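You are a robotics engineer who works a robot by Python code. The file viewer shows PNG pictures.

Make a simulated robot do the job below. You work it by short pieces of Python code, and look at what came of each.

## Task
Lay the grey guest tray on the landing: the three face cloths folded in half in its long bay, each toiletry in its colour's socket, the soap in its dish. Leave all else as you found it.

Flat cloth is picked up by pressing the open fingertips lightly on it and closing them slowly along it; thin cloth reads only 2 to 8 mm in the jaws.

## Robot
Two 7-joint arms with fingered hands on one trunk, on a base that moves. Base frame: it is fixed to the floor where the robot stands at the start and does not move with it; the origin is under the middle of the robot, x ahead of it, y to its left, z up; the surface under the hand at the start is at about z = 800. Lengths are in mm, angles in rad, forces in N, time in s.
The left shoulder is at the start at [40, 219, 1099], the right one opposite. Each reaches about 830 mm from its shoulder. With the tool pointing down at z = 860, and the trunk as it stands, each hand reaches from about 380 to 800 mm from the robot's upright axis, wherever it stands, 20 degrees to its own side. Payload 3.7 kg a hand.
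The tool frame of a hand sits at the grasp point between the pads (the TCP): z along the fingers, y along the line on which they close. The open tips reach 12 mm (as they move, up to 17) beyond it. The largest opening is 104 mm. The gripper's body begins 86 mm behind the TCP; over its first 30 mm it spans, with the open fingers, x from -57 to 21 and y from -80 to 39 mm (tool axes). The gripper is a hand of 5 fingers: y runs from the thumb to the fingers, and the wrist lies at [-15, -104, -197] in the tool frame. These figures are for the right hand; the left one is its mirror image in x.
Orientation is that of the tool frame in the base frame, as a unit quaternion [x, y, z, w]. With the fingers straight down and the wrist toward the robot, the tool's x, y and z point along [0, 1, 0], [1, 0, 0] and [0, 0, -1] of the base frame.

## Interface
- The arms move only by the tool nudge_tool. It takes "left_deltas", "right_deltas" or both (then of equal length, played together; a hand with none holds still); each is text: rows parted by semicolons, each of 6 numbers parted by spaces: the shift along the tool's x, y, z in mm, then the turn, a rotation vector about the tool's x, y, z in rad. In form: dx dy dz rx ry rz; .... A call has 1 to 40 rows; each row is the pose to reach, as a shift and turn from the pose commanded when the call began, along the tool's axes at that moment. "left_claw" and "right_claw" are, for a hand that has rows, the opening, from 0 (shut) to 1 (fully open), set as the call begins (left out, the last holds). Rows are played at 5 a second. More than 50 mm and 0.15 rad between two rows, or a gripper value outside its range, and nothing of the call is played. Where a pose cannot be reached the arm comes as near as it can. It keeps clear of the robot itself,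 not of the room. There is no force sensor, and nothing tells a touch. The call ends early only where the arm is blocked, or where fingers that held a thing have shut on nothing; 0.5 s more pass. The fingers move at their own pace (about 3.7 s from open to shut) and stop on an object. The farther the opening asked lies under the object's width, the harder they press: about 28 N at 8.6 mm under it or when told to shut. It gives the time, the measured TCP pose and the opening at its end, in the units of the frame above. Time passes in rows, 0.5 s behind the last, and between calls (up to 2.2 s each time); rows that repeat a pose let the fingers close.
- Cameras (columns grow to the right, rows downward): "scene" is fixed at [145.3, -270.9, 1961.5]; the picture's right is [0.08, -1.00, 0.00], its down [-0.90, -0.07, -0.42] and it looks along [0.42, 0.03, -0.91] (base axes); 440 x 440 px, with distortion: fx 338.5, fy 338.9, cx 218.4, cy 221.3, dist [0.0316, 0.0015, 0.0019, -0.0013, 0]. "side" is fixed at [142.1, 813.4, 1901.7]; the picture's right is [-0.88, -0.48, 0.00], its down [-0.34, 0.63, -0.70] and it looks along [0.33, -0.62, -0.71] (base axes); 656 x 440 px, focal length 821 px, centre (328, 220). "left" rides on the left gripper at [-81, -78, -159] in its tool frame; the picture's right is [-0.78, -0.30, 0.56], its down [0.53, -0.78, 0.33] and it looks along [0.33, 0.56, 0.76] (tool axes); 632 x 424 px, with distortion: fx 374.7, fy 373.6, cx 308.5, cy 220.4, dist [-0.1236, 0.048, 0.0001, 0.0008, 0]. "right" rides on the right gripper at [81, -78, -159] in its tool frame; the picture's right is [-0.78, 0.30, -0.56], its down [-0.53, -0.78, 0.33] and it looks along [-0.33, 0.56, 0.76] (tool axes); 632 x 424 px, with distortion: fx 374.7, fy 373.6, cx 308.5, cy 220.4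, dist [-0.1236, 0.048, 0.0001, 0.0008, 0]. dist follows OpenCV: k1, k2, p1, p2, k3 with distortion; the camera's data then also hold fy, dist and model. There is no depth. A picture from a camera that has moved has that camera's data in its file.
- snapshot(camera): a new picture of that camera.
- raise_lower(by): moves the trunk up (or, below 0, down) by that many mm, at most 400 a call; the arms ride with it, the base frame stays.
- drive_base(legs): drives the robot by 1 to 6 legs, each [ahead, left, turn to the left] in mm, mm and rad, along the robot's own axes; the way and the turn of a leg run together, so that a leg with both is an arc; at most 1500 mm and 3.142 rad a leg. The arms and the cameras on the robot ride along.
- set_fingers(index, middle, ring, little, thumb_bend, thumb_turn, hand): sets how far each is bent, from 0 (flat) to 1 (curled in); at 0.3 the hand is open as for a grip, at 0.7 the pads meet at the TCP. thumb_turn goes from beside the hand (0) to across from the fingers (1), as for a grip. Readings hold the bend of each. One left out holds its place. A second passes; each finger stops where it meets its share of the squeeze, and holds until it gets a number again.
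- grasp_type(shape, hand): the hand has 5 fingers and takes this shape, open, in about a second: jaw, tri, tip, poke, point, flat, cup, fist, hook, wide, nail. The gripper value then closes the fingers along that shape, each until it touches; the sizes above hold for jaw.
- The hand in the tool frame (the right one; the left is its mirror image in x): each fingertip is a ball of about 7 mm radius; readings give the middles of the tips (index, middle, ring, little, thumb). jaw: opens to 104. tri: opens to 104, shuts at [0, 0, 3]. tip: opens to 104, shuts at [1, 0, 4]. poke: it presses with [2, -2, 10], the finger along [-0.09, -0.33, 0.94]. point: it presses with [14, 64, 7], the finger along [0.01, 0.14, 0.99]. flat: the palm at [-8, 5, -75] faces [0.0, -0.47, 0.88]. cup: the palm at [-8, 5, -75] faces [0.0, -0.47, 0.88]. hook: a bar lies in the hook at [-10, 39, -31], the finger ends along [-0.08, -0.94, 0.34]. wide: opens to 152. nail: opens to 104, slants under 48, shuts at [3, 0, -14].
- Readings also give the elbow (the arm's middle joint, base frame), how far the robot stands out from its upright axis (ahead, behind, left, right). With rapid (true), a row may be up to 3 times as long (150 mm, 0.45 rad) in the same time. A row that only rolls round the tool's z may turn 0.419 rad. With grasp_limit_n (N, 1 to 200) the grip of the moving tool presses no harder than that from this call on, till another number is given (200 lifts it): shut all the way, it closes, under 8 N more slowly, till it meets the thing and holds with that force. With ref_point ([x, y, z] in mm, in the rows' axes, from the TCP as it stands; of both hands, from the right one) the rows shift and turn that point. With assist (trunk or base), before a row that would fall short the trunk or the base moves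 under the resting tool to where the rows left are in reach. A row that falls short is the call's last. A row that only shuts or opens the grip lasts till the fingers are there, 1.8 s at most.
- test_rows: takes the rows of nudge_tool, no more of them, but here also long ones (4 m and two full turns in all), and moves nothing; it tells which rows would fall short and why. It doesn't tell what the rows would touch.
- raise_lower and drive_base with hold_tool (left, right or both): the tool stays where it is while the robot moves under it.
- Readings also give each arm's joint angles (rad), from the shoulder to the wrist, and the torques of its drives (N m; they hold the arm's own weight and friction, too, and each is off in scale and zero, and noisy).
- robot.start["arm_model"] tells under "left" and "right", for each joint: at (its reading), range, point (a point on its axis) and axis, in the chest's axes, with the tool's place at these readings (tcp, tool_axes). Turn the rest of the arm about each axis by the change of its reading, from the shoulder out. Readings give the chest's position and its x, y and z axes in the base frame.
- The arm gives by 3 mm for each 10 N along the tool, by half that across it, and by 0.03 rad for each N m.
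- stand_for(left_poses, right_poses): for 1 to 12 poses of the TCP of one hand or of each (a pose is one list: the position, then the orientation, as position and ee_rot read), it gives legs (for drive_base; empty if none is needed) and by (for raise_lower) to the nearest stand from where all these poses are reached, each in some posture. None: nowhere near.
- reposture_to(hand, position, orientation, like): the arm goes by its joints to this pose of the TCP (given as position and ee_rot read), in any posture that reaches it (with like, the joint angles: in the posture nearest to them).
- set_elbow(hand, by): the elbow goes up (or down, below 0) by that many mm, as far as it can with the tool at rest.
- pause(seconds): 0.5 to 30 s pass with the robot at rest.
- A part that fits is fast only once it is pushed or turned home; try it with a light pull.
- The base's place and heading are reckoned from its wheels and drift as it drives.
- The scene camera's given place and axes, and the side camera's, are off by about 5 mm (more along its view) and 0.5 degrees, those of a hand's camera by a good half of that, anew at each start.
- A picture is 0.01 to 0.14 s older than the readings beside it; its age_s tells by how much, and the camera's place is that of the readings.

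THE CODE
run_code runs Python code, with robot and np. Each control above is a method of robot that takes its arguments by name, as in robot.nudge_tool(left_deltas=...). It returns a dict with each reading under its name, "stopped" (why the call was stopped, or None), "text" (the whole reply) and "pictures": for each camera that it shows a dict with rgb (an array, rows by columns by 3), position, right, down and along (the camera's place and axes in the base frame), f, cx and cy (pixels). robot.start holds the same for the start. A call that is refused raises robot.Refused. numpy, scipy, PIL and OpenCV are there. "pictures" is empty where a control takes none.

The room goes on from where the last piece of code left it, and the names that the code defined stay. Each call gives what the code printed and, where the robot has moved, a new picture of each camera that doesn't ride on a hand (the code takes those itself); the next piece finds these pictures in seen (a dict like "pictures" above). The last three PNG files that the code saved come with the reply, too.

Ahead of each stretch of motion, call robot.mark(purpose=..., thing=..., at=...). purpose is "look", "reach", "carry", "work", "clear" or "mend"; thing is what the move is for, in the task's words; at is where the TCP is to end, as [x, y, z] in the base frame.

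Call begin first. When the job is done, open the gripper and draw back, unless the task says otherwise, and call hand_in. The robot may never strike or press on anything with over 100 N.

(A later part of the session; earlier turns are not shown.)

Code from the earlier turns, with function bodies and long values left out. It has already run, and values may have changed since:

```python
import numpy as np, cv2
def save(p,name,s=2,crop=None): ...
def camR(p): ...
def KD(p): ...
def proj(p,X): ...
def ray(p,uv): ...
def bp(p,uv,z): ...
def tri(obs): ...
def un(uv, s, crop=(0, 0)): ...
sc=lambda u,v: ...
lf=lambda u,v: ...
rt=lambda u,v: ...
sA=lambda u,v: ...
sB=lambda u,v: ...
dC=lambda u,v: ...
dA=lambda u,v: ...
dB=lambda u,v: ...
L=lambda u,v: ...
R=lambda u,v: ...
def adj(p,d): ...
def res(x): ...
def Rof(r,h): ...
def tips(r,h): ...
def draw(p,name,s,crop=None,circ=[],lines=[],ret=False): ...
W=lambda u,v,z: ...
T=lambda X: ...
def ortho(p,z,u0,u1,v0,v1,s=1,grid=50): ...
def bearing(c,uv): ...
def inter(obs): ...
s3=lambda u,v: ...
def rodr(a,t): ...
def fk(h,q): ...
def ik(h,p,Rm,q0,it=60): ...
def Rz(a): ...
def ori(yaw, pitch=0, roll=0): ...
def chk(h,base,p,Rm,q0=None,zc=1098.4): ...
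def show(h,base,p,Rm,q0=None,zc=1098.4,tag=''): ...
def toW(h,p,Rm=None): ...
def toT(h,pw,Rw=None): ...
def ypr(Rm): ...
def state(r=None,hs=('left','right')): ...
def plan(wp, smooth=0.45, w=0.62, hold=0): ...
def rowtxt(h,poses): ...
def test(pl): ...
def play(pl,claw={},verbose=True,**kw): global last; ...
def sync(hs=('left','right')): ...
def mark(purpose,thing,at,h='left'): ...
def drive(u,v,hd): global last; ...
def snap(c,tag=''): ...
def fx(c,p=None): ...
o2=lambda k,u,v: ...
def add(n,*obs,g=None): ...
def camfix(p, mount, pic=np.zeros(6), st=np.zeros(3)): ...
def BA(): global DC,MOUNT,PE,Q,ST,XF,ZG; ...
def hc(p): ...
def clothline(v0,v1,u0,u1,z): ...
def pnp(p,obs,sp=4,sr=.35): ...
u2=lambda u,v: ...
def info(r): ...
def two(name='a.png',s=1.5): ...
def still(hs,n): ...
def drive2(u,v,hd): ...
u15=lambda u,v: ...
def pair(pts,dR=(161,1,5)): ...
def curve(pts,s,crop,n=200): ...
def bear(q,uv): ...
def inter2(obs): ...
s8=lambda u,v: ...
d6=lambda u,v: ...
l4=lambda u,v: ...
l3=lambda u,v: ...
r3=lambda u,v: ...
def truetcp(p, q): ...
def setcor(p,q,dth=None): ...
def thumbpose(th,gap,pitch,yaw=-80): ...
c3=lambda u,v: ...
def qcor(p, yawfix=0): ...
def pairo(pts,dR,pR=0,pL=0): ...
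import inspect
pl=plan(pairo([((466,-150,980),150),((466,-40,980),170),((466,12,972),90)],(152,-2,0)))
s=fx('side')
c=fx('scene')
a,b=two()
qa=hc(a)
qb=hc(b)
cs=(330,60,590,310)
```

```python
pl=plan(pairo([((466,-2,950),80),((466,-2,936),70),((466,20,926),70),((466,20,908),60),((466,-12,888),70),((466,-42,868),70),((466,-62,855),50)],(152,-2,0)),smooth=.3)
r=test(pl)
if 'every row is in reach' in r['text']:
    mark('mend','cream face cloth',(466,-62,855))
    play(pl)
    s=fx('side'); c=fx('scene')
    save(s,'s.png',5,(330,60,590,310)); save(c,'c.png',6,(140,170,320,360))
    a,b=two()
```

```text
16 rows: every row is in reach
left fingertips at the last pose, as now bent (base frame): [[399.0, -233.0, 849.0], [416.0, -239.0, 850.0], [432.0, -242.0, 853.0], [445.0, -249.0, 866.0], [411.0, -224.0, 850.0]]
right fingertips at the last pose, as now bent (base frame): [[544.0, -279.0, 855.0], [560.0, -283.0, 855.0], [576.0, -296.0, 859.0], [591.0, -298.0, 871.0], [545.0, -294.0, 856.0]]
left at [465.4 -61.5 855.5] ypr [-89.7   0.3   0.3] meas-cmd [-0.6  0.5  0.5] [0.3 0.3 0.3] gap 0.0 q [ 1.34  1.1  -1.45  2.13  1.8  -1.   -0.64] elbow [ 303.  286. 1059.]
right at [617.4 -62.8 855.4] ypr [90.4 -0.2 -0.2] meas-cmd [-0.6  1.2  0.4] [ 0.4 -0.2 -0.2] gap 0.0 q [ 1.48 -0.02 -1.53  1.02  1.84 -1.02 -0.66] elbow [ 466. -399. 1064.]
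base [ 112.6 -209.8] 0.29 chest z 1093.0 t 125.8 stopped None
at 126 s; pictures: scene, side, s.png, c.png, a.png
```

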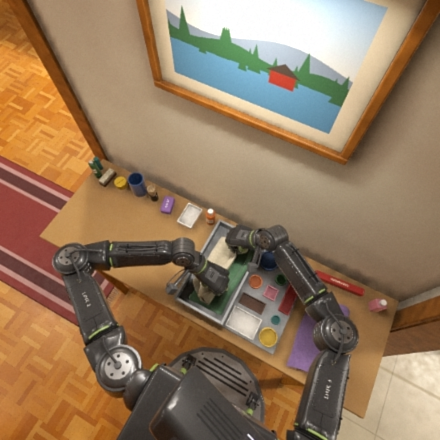

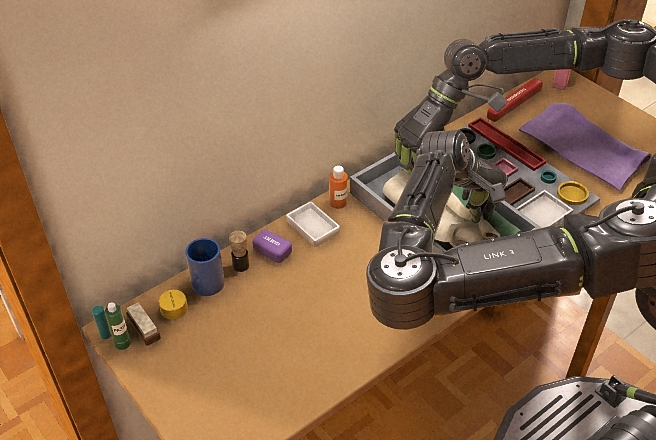

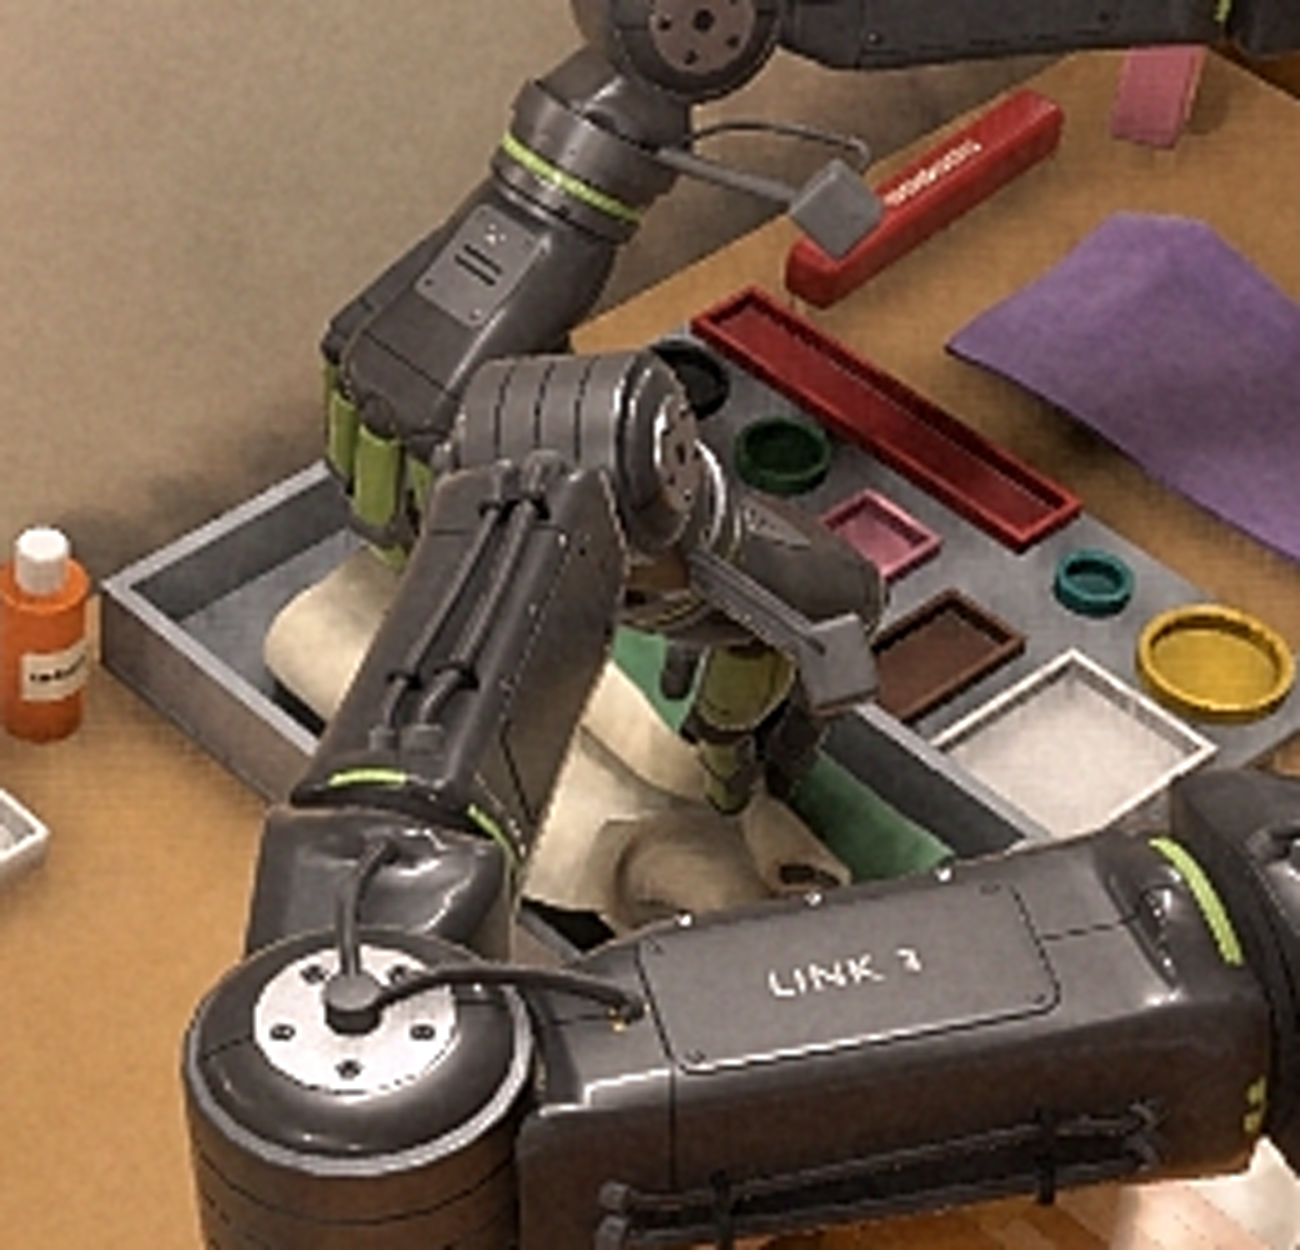

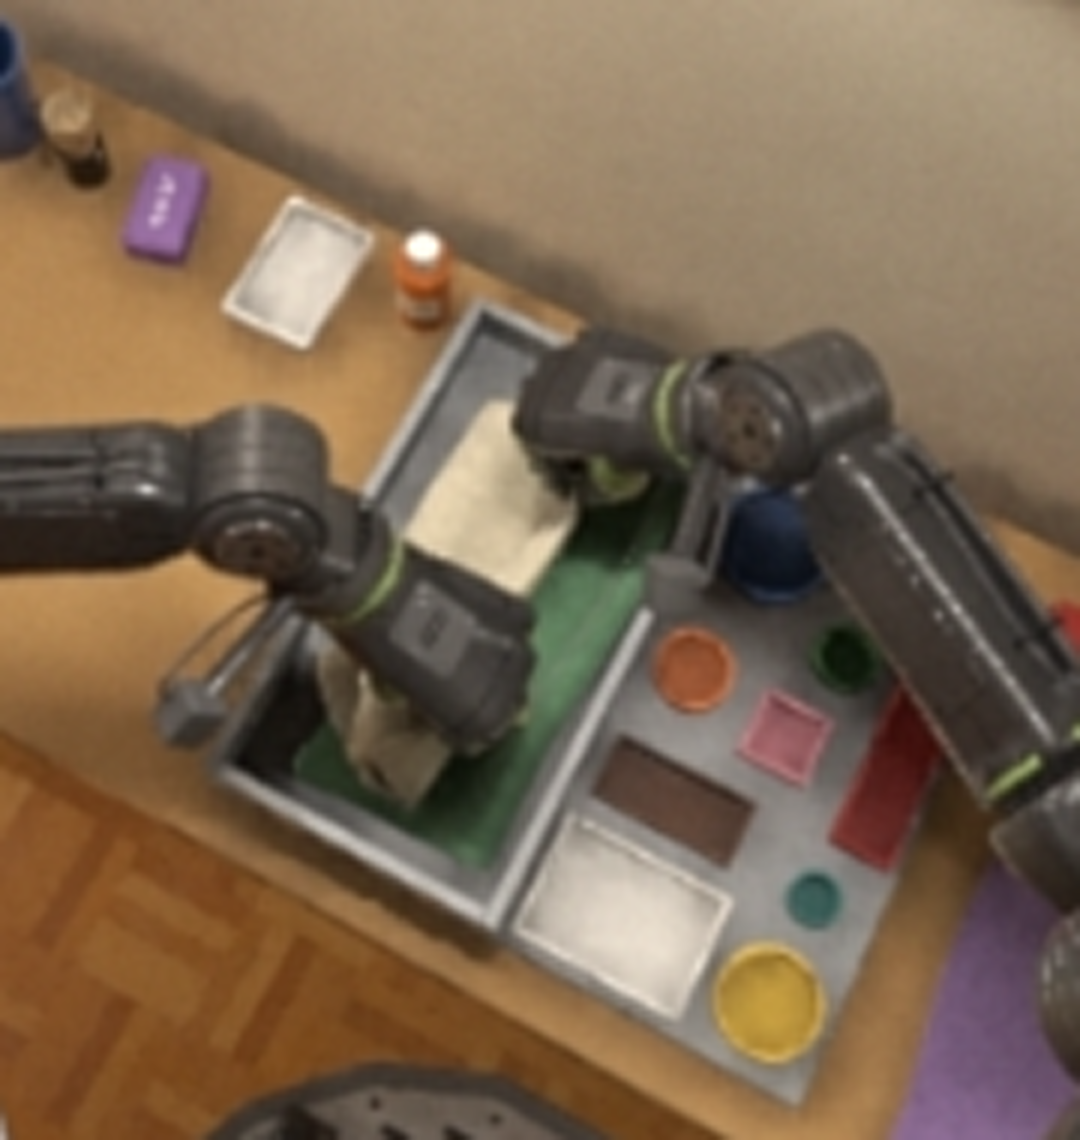

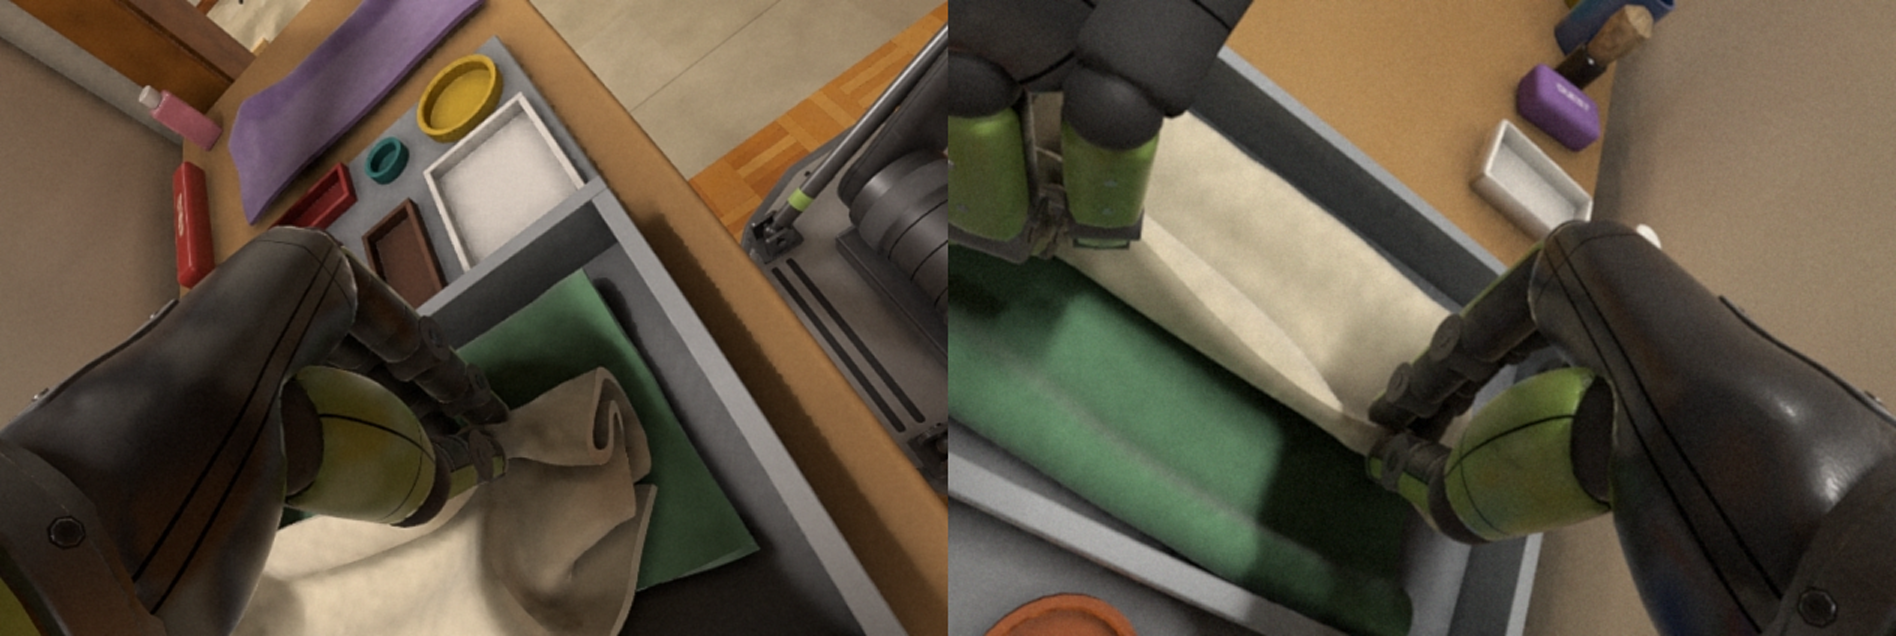

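```python
save(a,'a1.png',4,(160,200,540,424)); save(b,'b1.png',3,(0,20,420,424)); save(s,'s1.png',9,(370,160,520,260))
```

```text
at 126 s; pictures: a1.png, b1.png, s1.png
```

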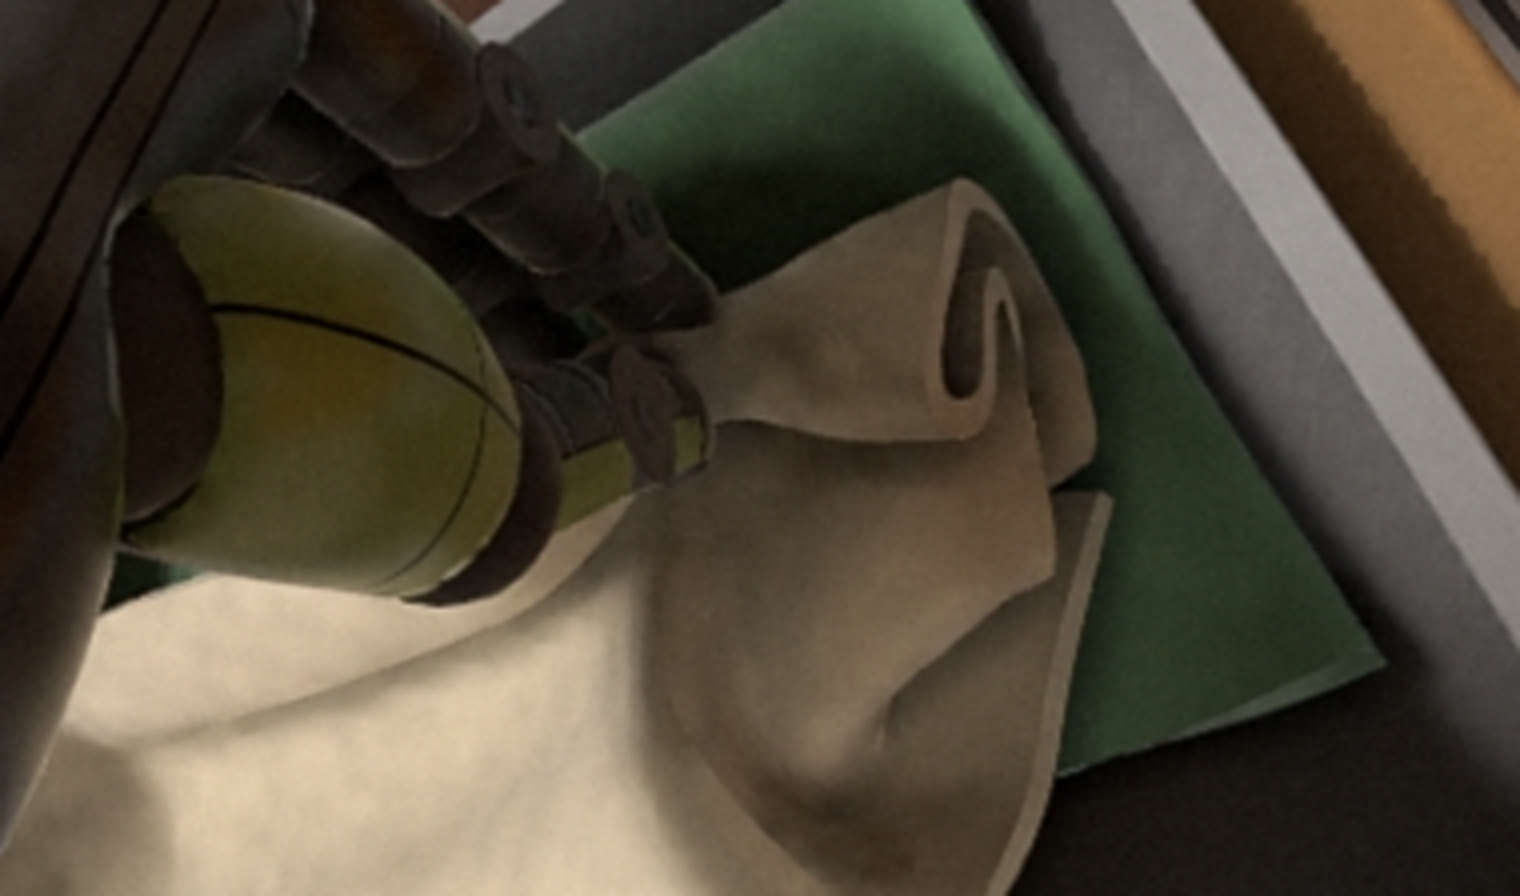

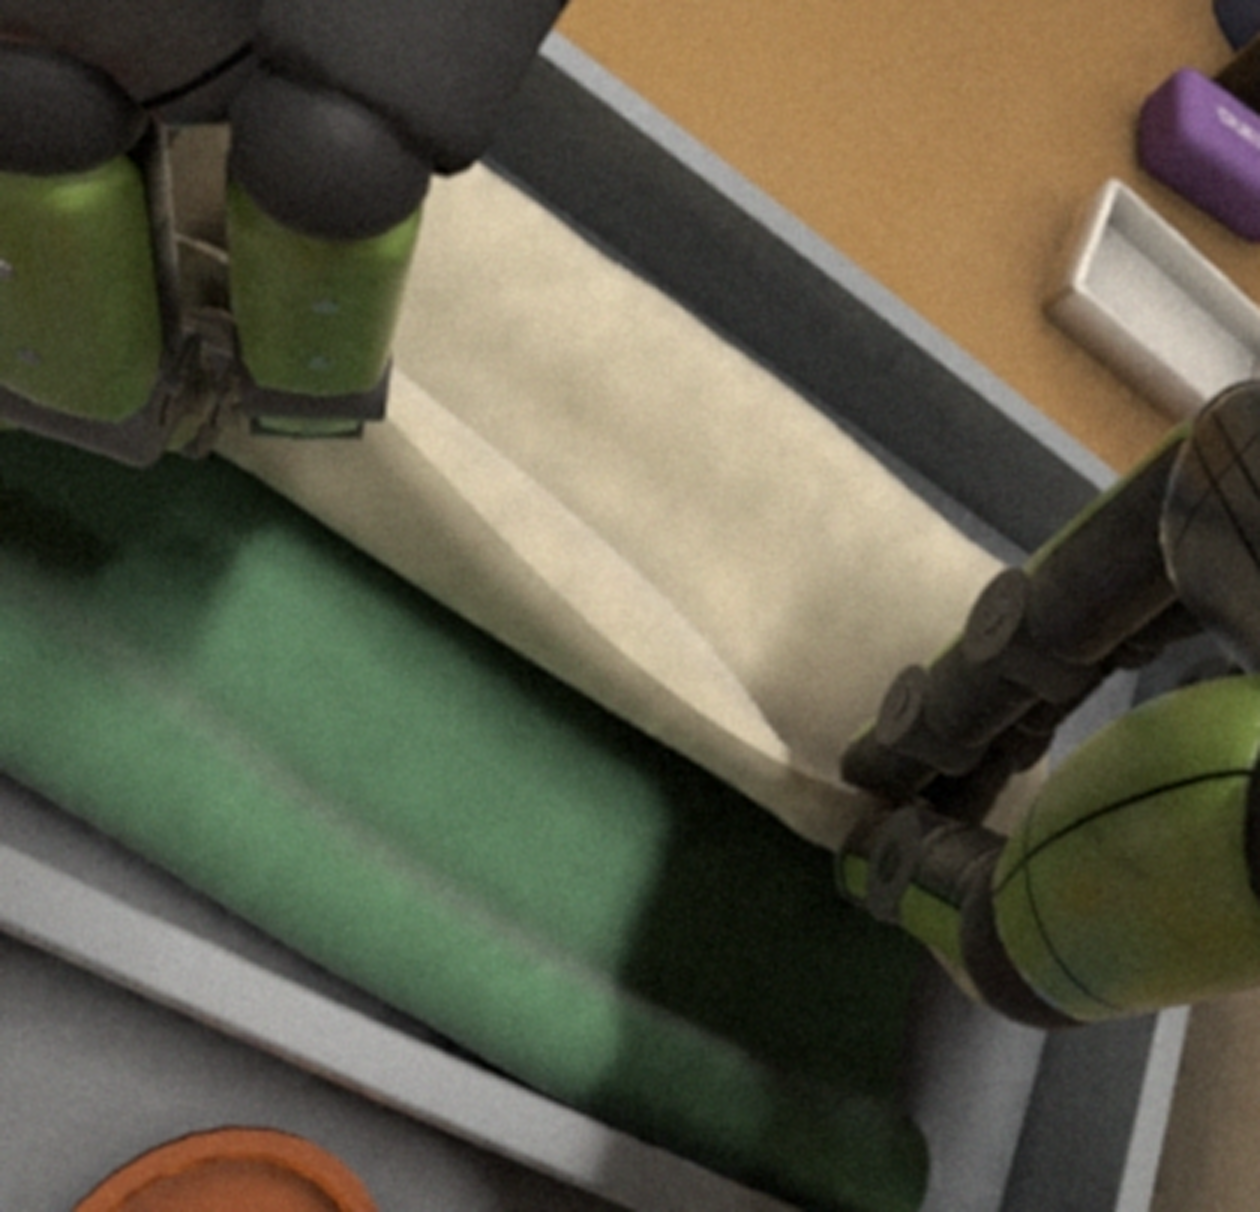

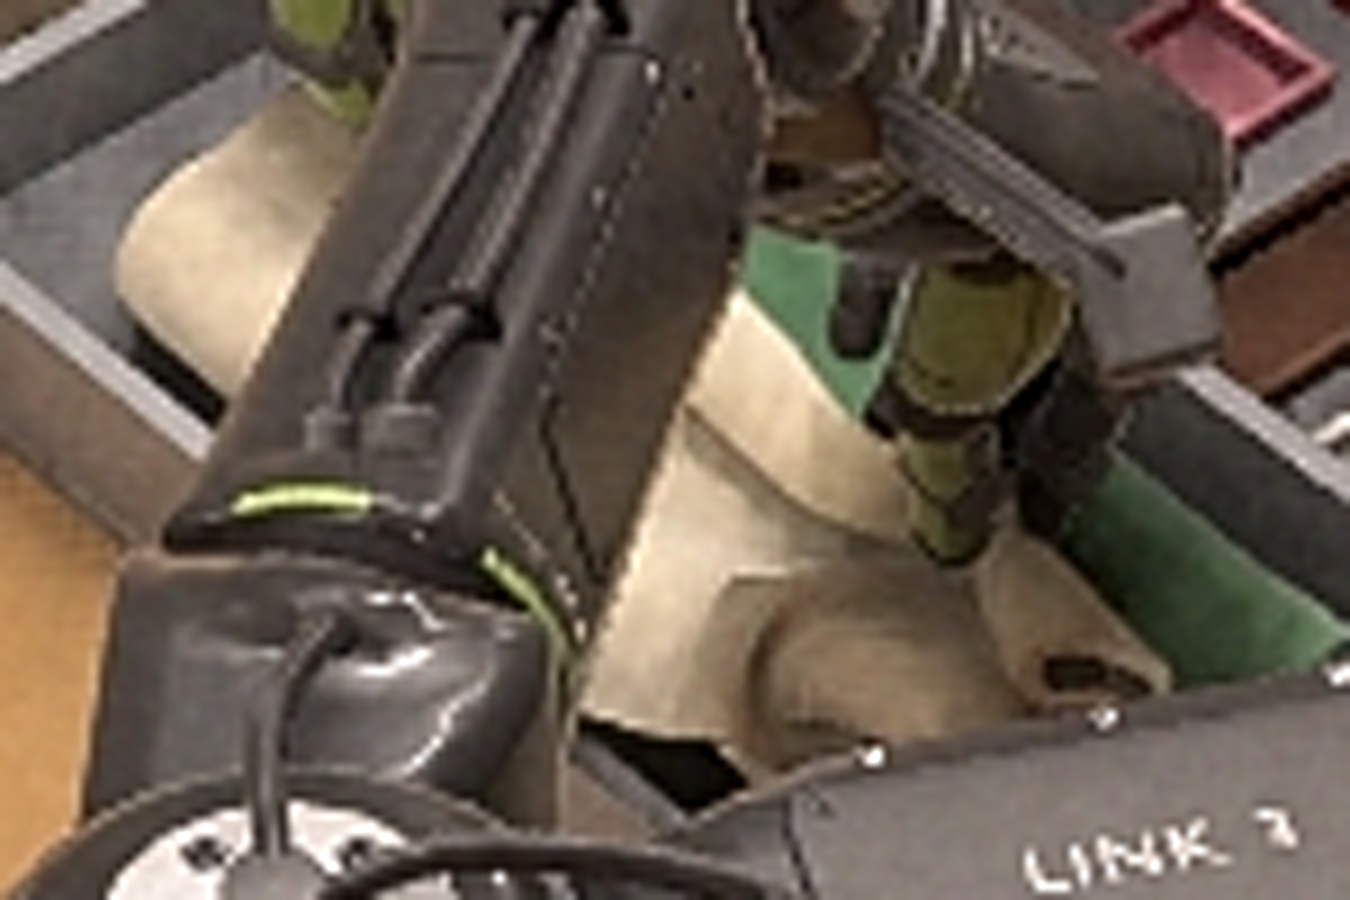

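```python
def pairp(pts,dR=(152,-2,0)):
    return {'left':[(p,ori(-90,-a),s) for p,a,s in pts],'right':[(np.array(p)+dR,ori(90,a),s) for p,a,s in pts]}
pl=plan(pairp([((466,-45,900),0,110),((466,-20,975),8,140),((466,35,988),20,140),((466,72,972),25,100)]))
r=test(pl)
if 'every row is in reach' in r['text']:
    mark('mend','cream face cloth',(466,72,972))
    play(pl)
    s=fx('side'); c=fx('scene')
    save(s,'s.png',5,(300,60,560,310)); save(c,'c.png',6,(120,170,300,360))
    a,b=two()
```

```text
12 rows: every row is in reach
left fingertips at the last pose, as now bent (base frame): [[449.0, -106.0, 964.0], [466.0, -112.0, 965.0], [481.0, -116.0, 969.0], [493.0, -129.0, 980.0], [460.0, -98.0, 970.0]]
right fingertips at the last pose, as now bent (base frame): [[593.0, -153.0, 973.0], [609.0, -157.0, 974.0], [624.0, -170.0, 976.0], [637.0, -178.0, 988.0], [594.0, -167.0, 969.0]]
left at [464.5  73.2 971.5] ypr [-89.8 -24.5   0.1] meas-cmd [-1.5  1.2 -0.5] [0.2 0.5 0.1] gap 0.0 q [ 1.71  1.18 -1.37  2.06  1.9  -1.65 -0.62] elbow [ 283.  297. 1116.]
right at [616.6  71.7 972.6] ypr [90.4 24.8 -0.5] meas-cmd [-1.4  1.7  0.6] [ 0.4 -0.2 -0.5] gap 0.0 q [ 1.56 -0.24 -1.44  0.75  2.22 -0.8  -0.89] elbow [ 453. -331. 1092.]
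base [ 112.6 -209.8] 0.29 chest z 1093.2 t 128.7 stopped None
at 130 s; pictures: scene, side, s.png, c.png, a.png
```

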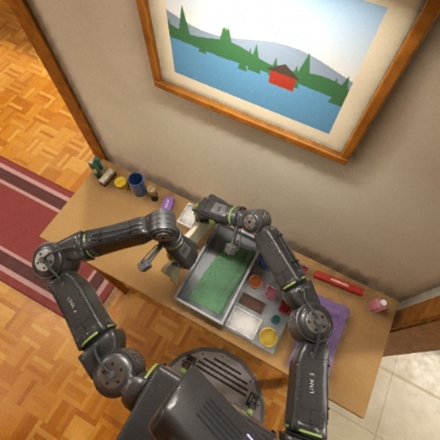

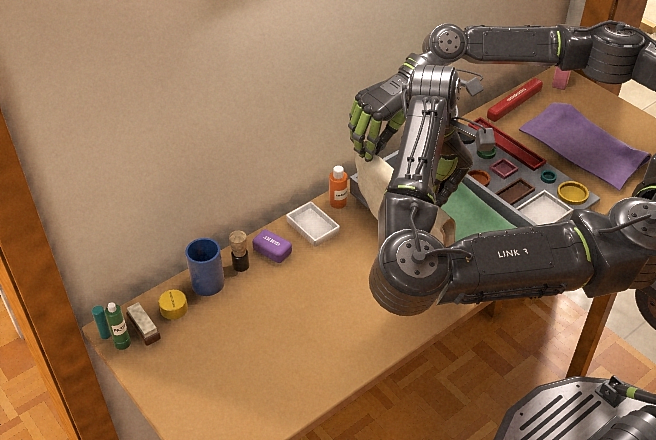

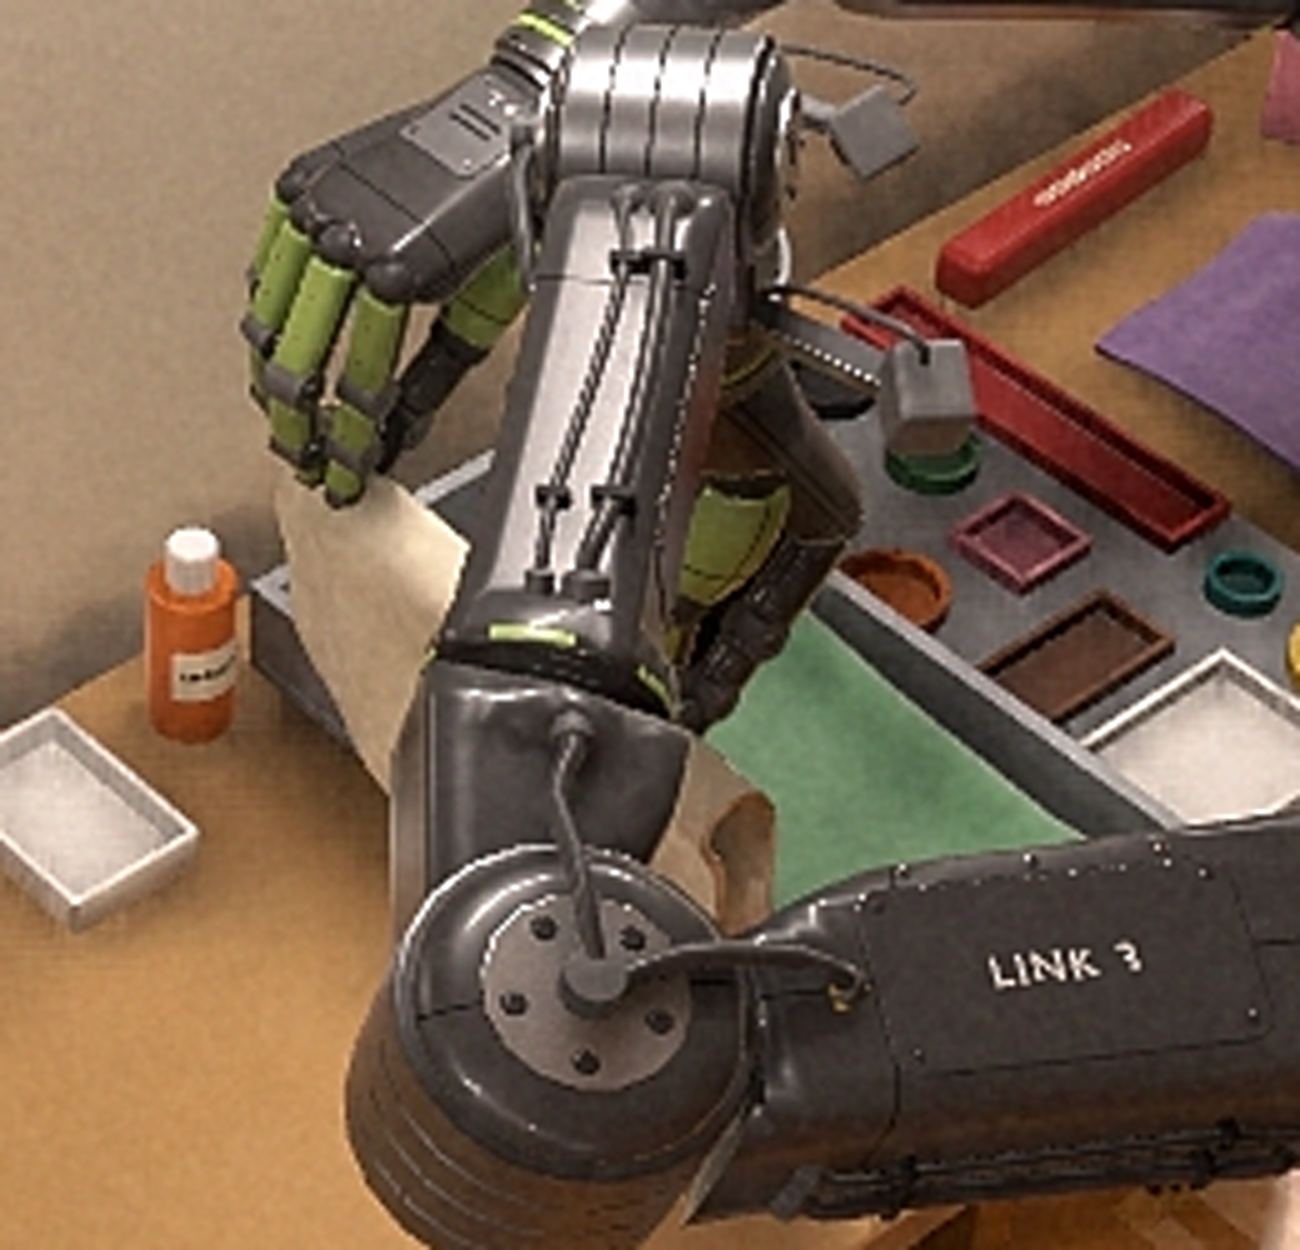

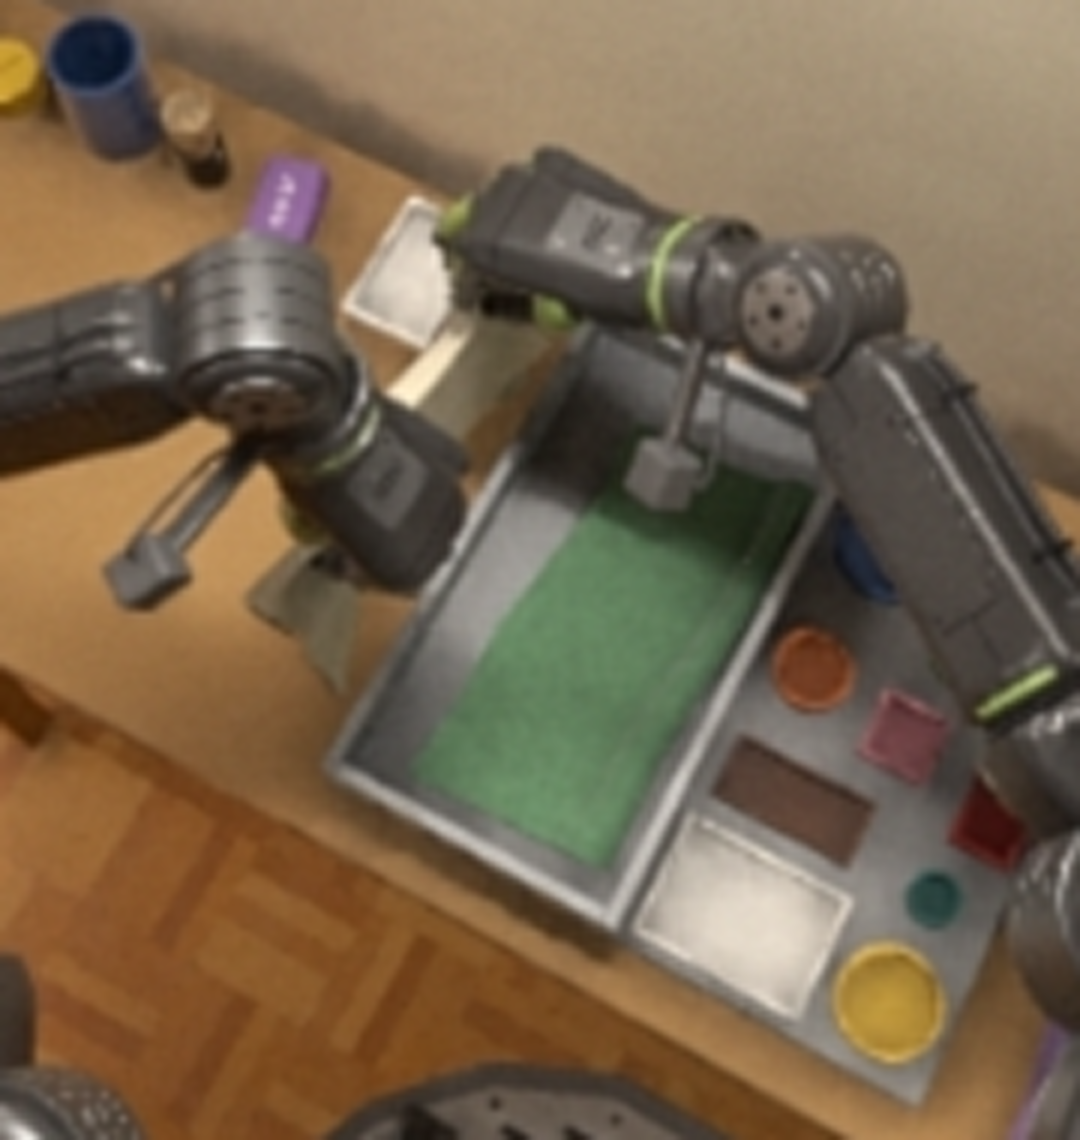

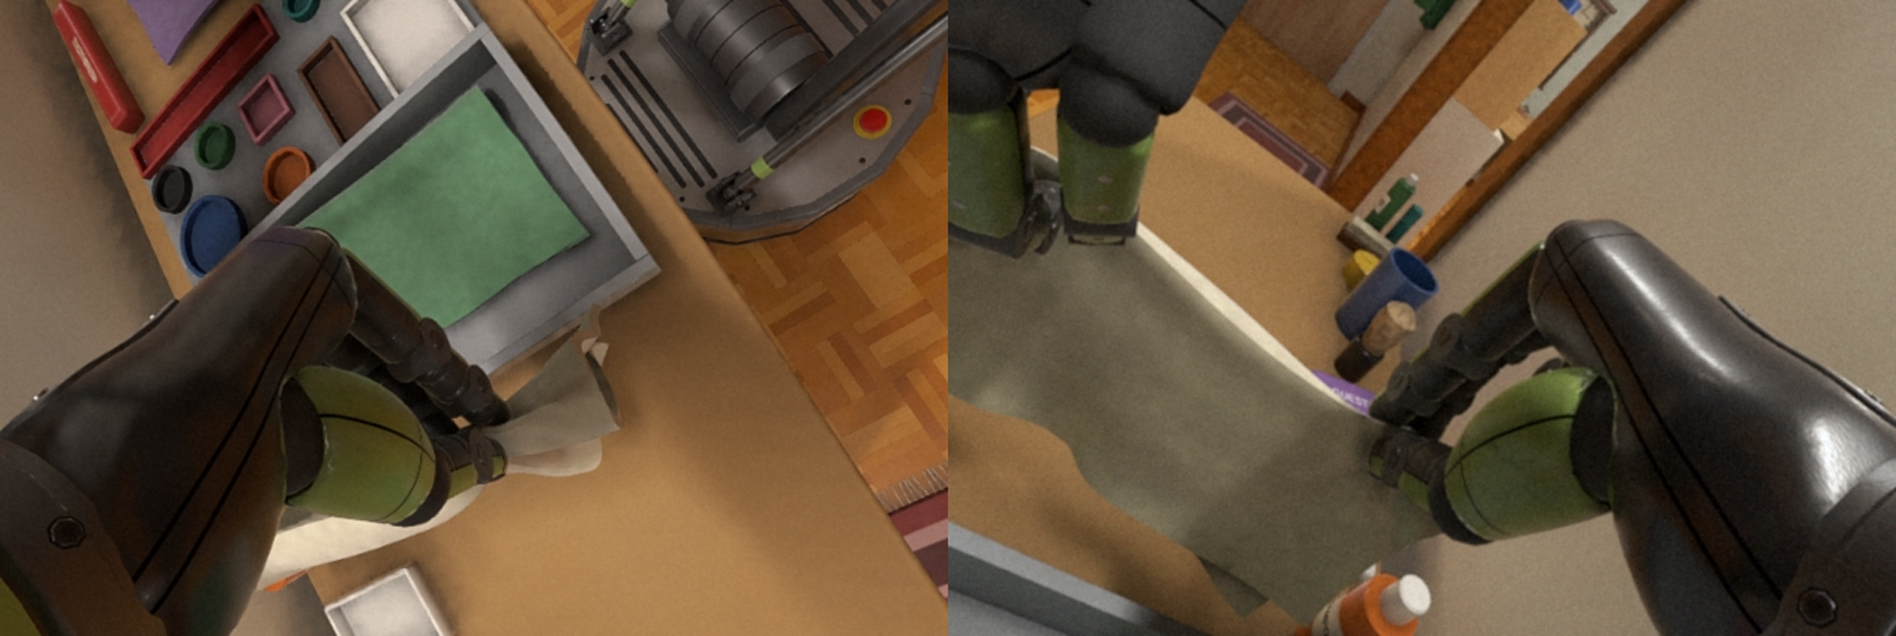

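```python
qa=hc(a);qb=hc(b);cc=(120,170,300,360)
print(T(tri([(qa,un((597,303),1.5)),(c,un((338,692),6,cc))])[0]).round())
for z in (850,860,870,880): print(z,T(bp(qb,u15(1290,618),z)).round(),T(bp(qb,u15(1245,615),z)).round(),T(bp(qb,u15(1075,470),z)).round())
pl=plan(pairp([((466,74,938),25,70),((466,40,905),25,90),((466,-15,878),25,90),((466,-60,862),25,70),((466,-80,853),25,50)]),smooth=.35)
r=test(pl)
```

```text
[413.  49. 878.]
850 [647.  74. 850.] [625.  67. 850.] [531.  93. 850.]
860 [642.  69. 860.] [621.  62. 860.] [531.  86. 860.]
870 [638.  63. 870.] [617.  56. 870.] [531.  80. 870.]
880 [633.  58. 880.] [614.  51. 880.] [531.  74. 880.]
16 rows: every row is in reach
left fingertips at the last pose, as now bent (base frame): [[392.0, -248.0, 846.0], [412.0, -253.0, 847.0], [426.0, -258.0, 851.0], [437.0, -271.0, 862.0], [404.0, -240.0, 852.0]]
right fingertips at the last pose, as now bent (base frame): [[539.0, -293.0, 854.0], [553.0, -298.0, 855.0], [569.0, -312.0, 857.0], [582.0, -320.0, 869.0], [540.0, -308.0, 850.0]]
at 130 s; pictures: scene, side
```

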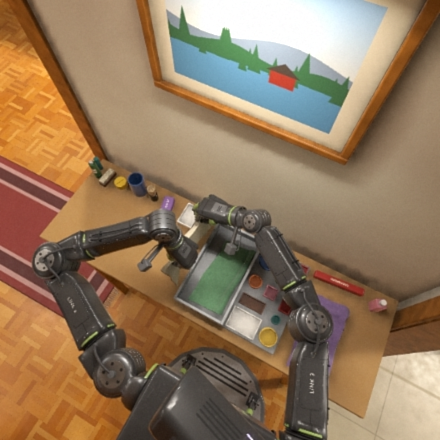

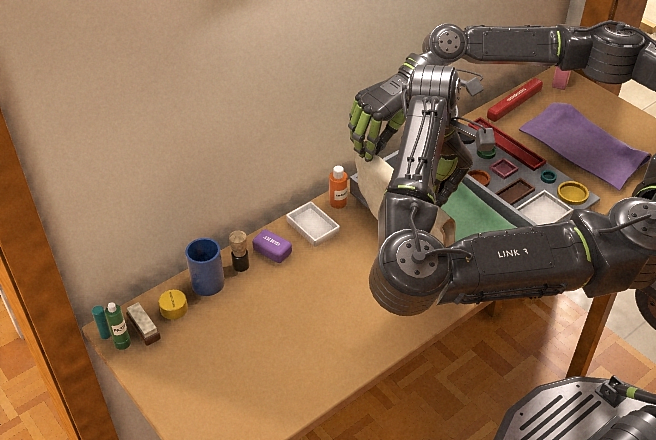

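```python
pl=plan(pairp([((466,77,930),25,70),((466,42,900),25,90),((466,-15,876),25,90),((466,-55,863),25,70),((466,-74,856),25,50)]),smooth=.35)
r=test(pl)
if 'every row is in reach' in r['text']:
    mark('mend','cream face cloth',(466,-74,856))
    play(pl)
    s=fx('side'); c=fx('scene')
    save(s,'s.png',7,(350,120,550,290)); save(c,'c.png',7,(150,200,300,350))
    a,b=two()
```

```text
16 rows: every row is in reach
left fingertips at the last pose, as now bent (base frame): [[395.0, -242.0, 849.0], [414.0, -248.0, 850.0], [428.0, -253.0, 854.0], [439.0, -265.0, 865.0], [406.0, -234.0, 855.0]]
right fingertips at the last pose, as now bent (base frame): [[541.0, -288.0, 857.0], [555.0, -292.0, 858.0], [571.0, -307.0, 860.0], [584.0, -314.0, 872.0], [542.0, -303.0, 853.0]]
left at [465.2 -73.6 856.8] ypr [-89.8 -24.7   0.1] meas-cmd [-0.8  0.4  0.8] [0.2 0.3 0.1] gap 0.0 q [ 1.5   0.78 -1.54  2.12  1.56 -1.37 -0.23] elbow [ 385.  221. 1078.]
right at [618.3 -74.6 856.5] ypr [90.5 24.8 -0.7] meas-cmd [0.3 1.4 0.5] [ 0.5 -0.2 -0.7] gap 0.0 q [ 1.31  0.22 -1.47  1.21  2.17 -0.72 -1.03] elbow [ 456. -474. 1016.]
base [ 112.6 -209.8] 0.29 chest z 1093.2 t 133.1 stopped None
at 133 s; pictures: scene, side, s.png, c.png, a.png
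```

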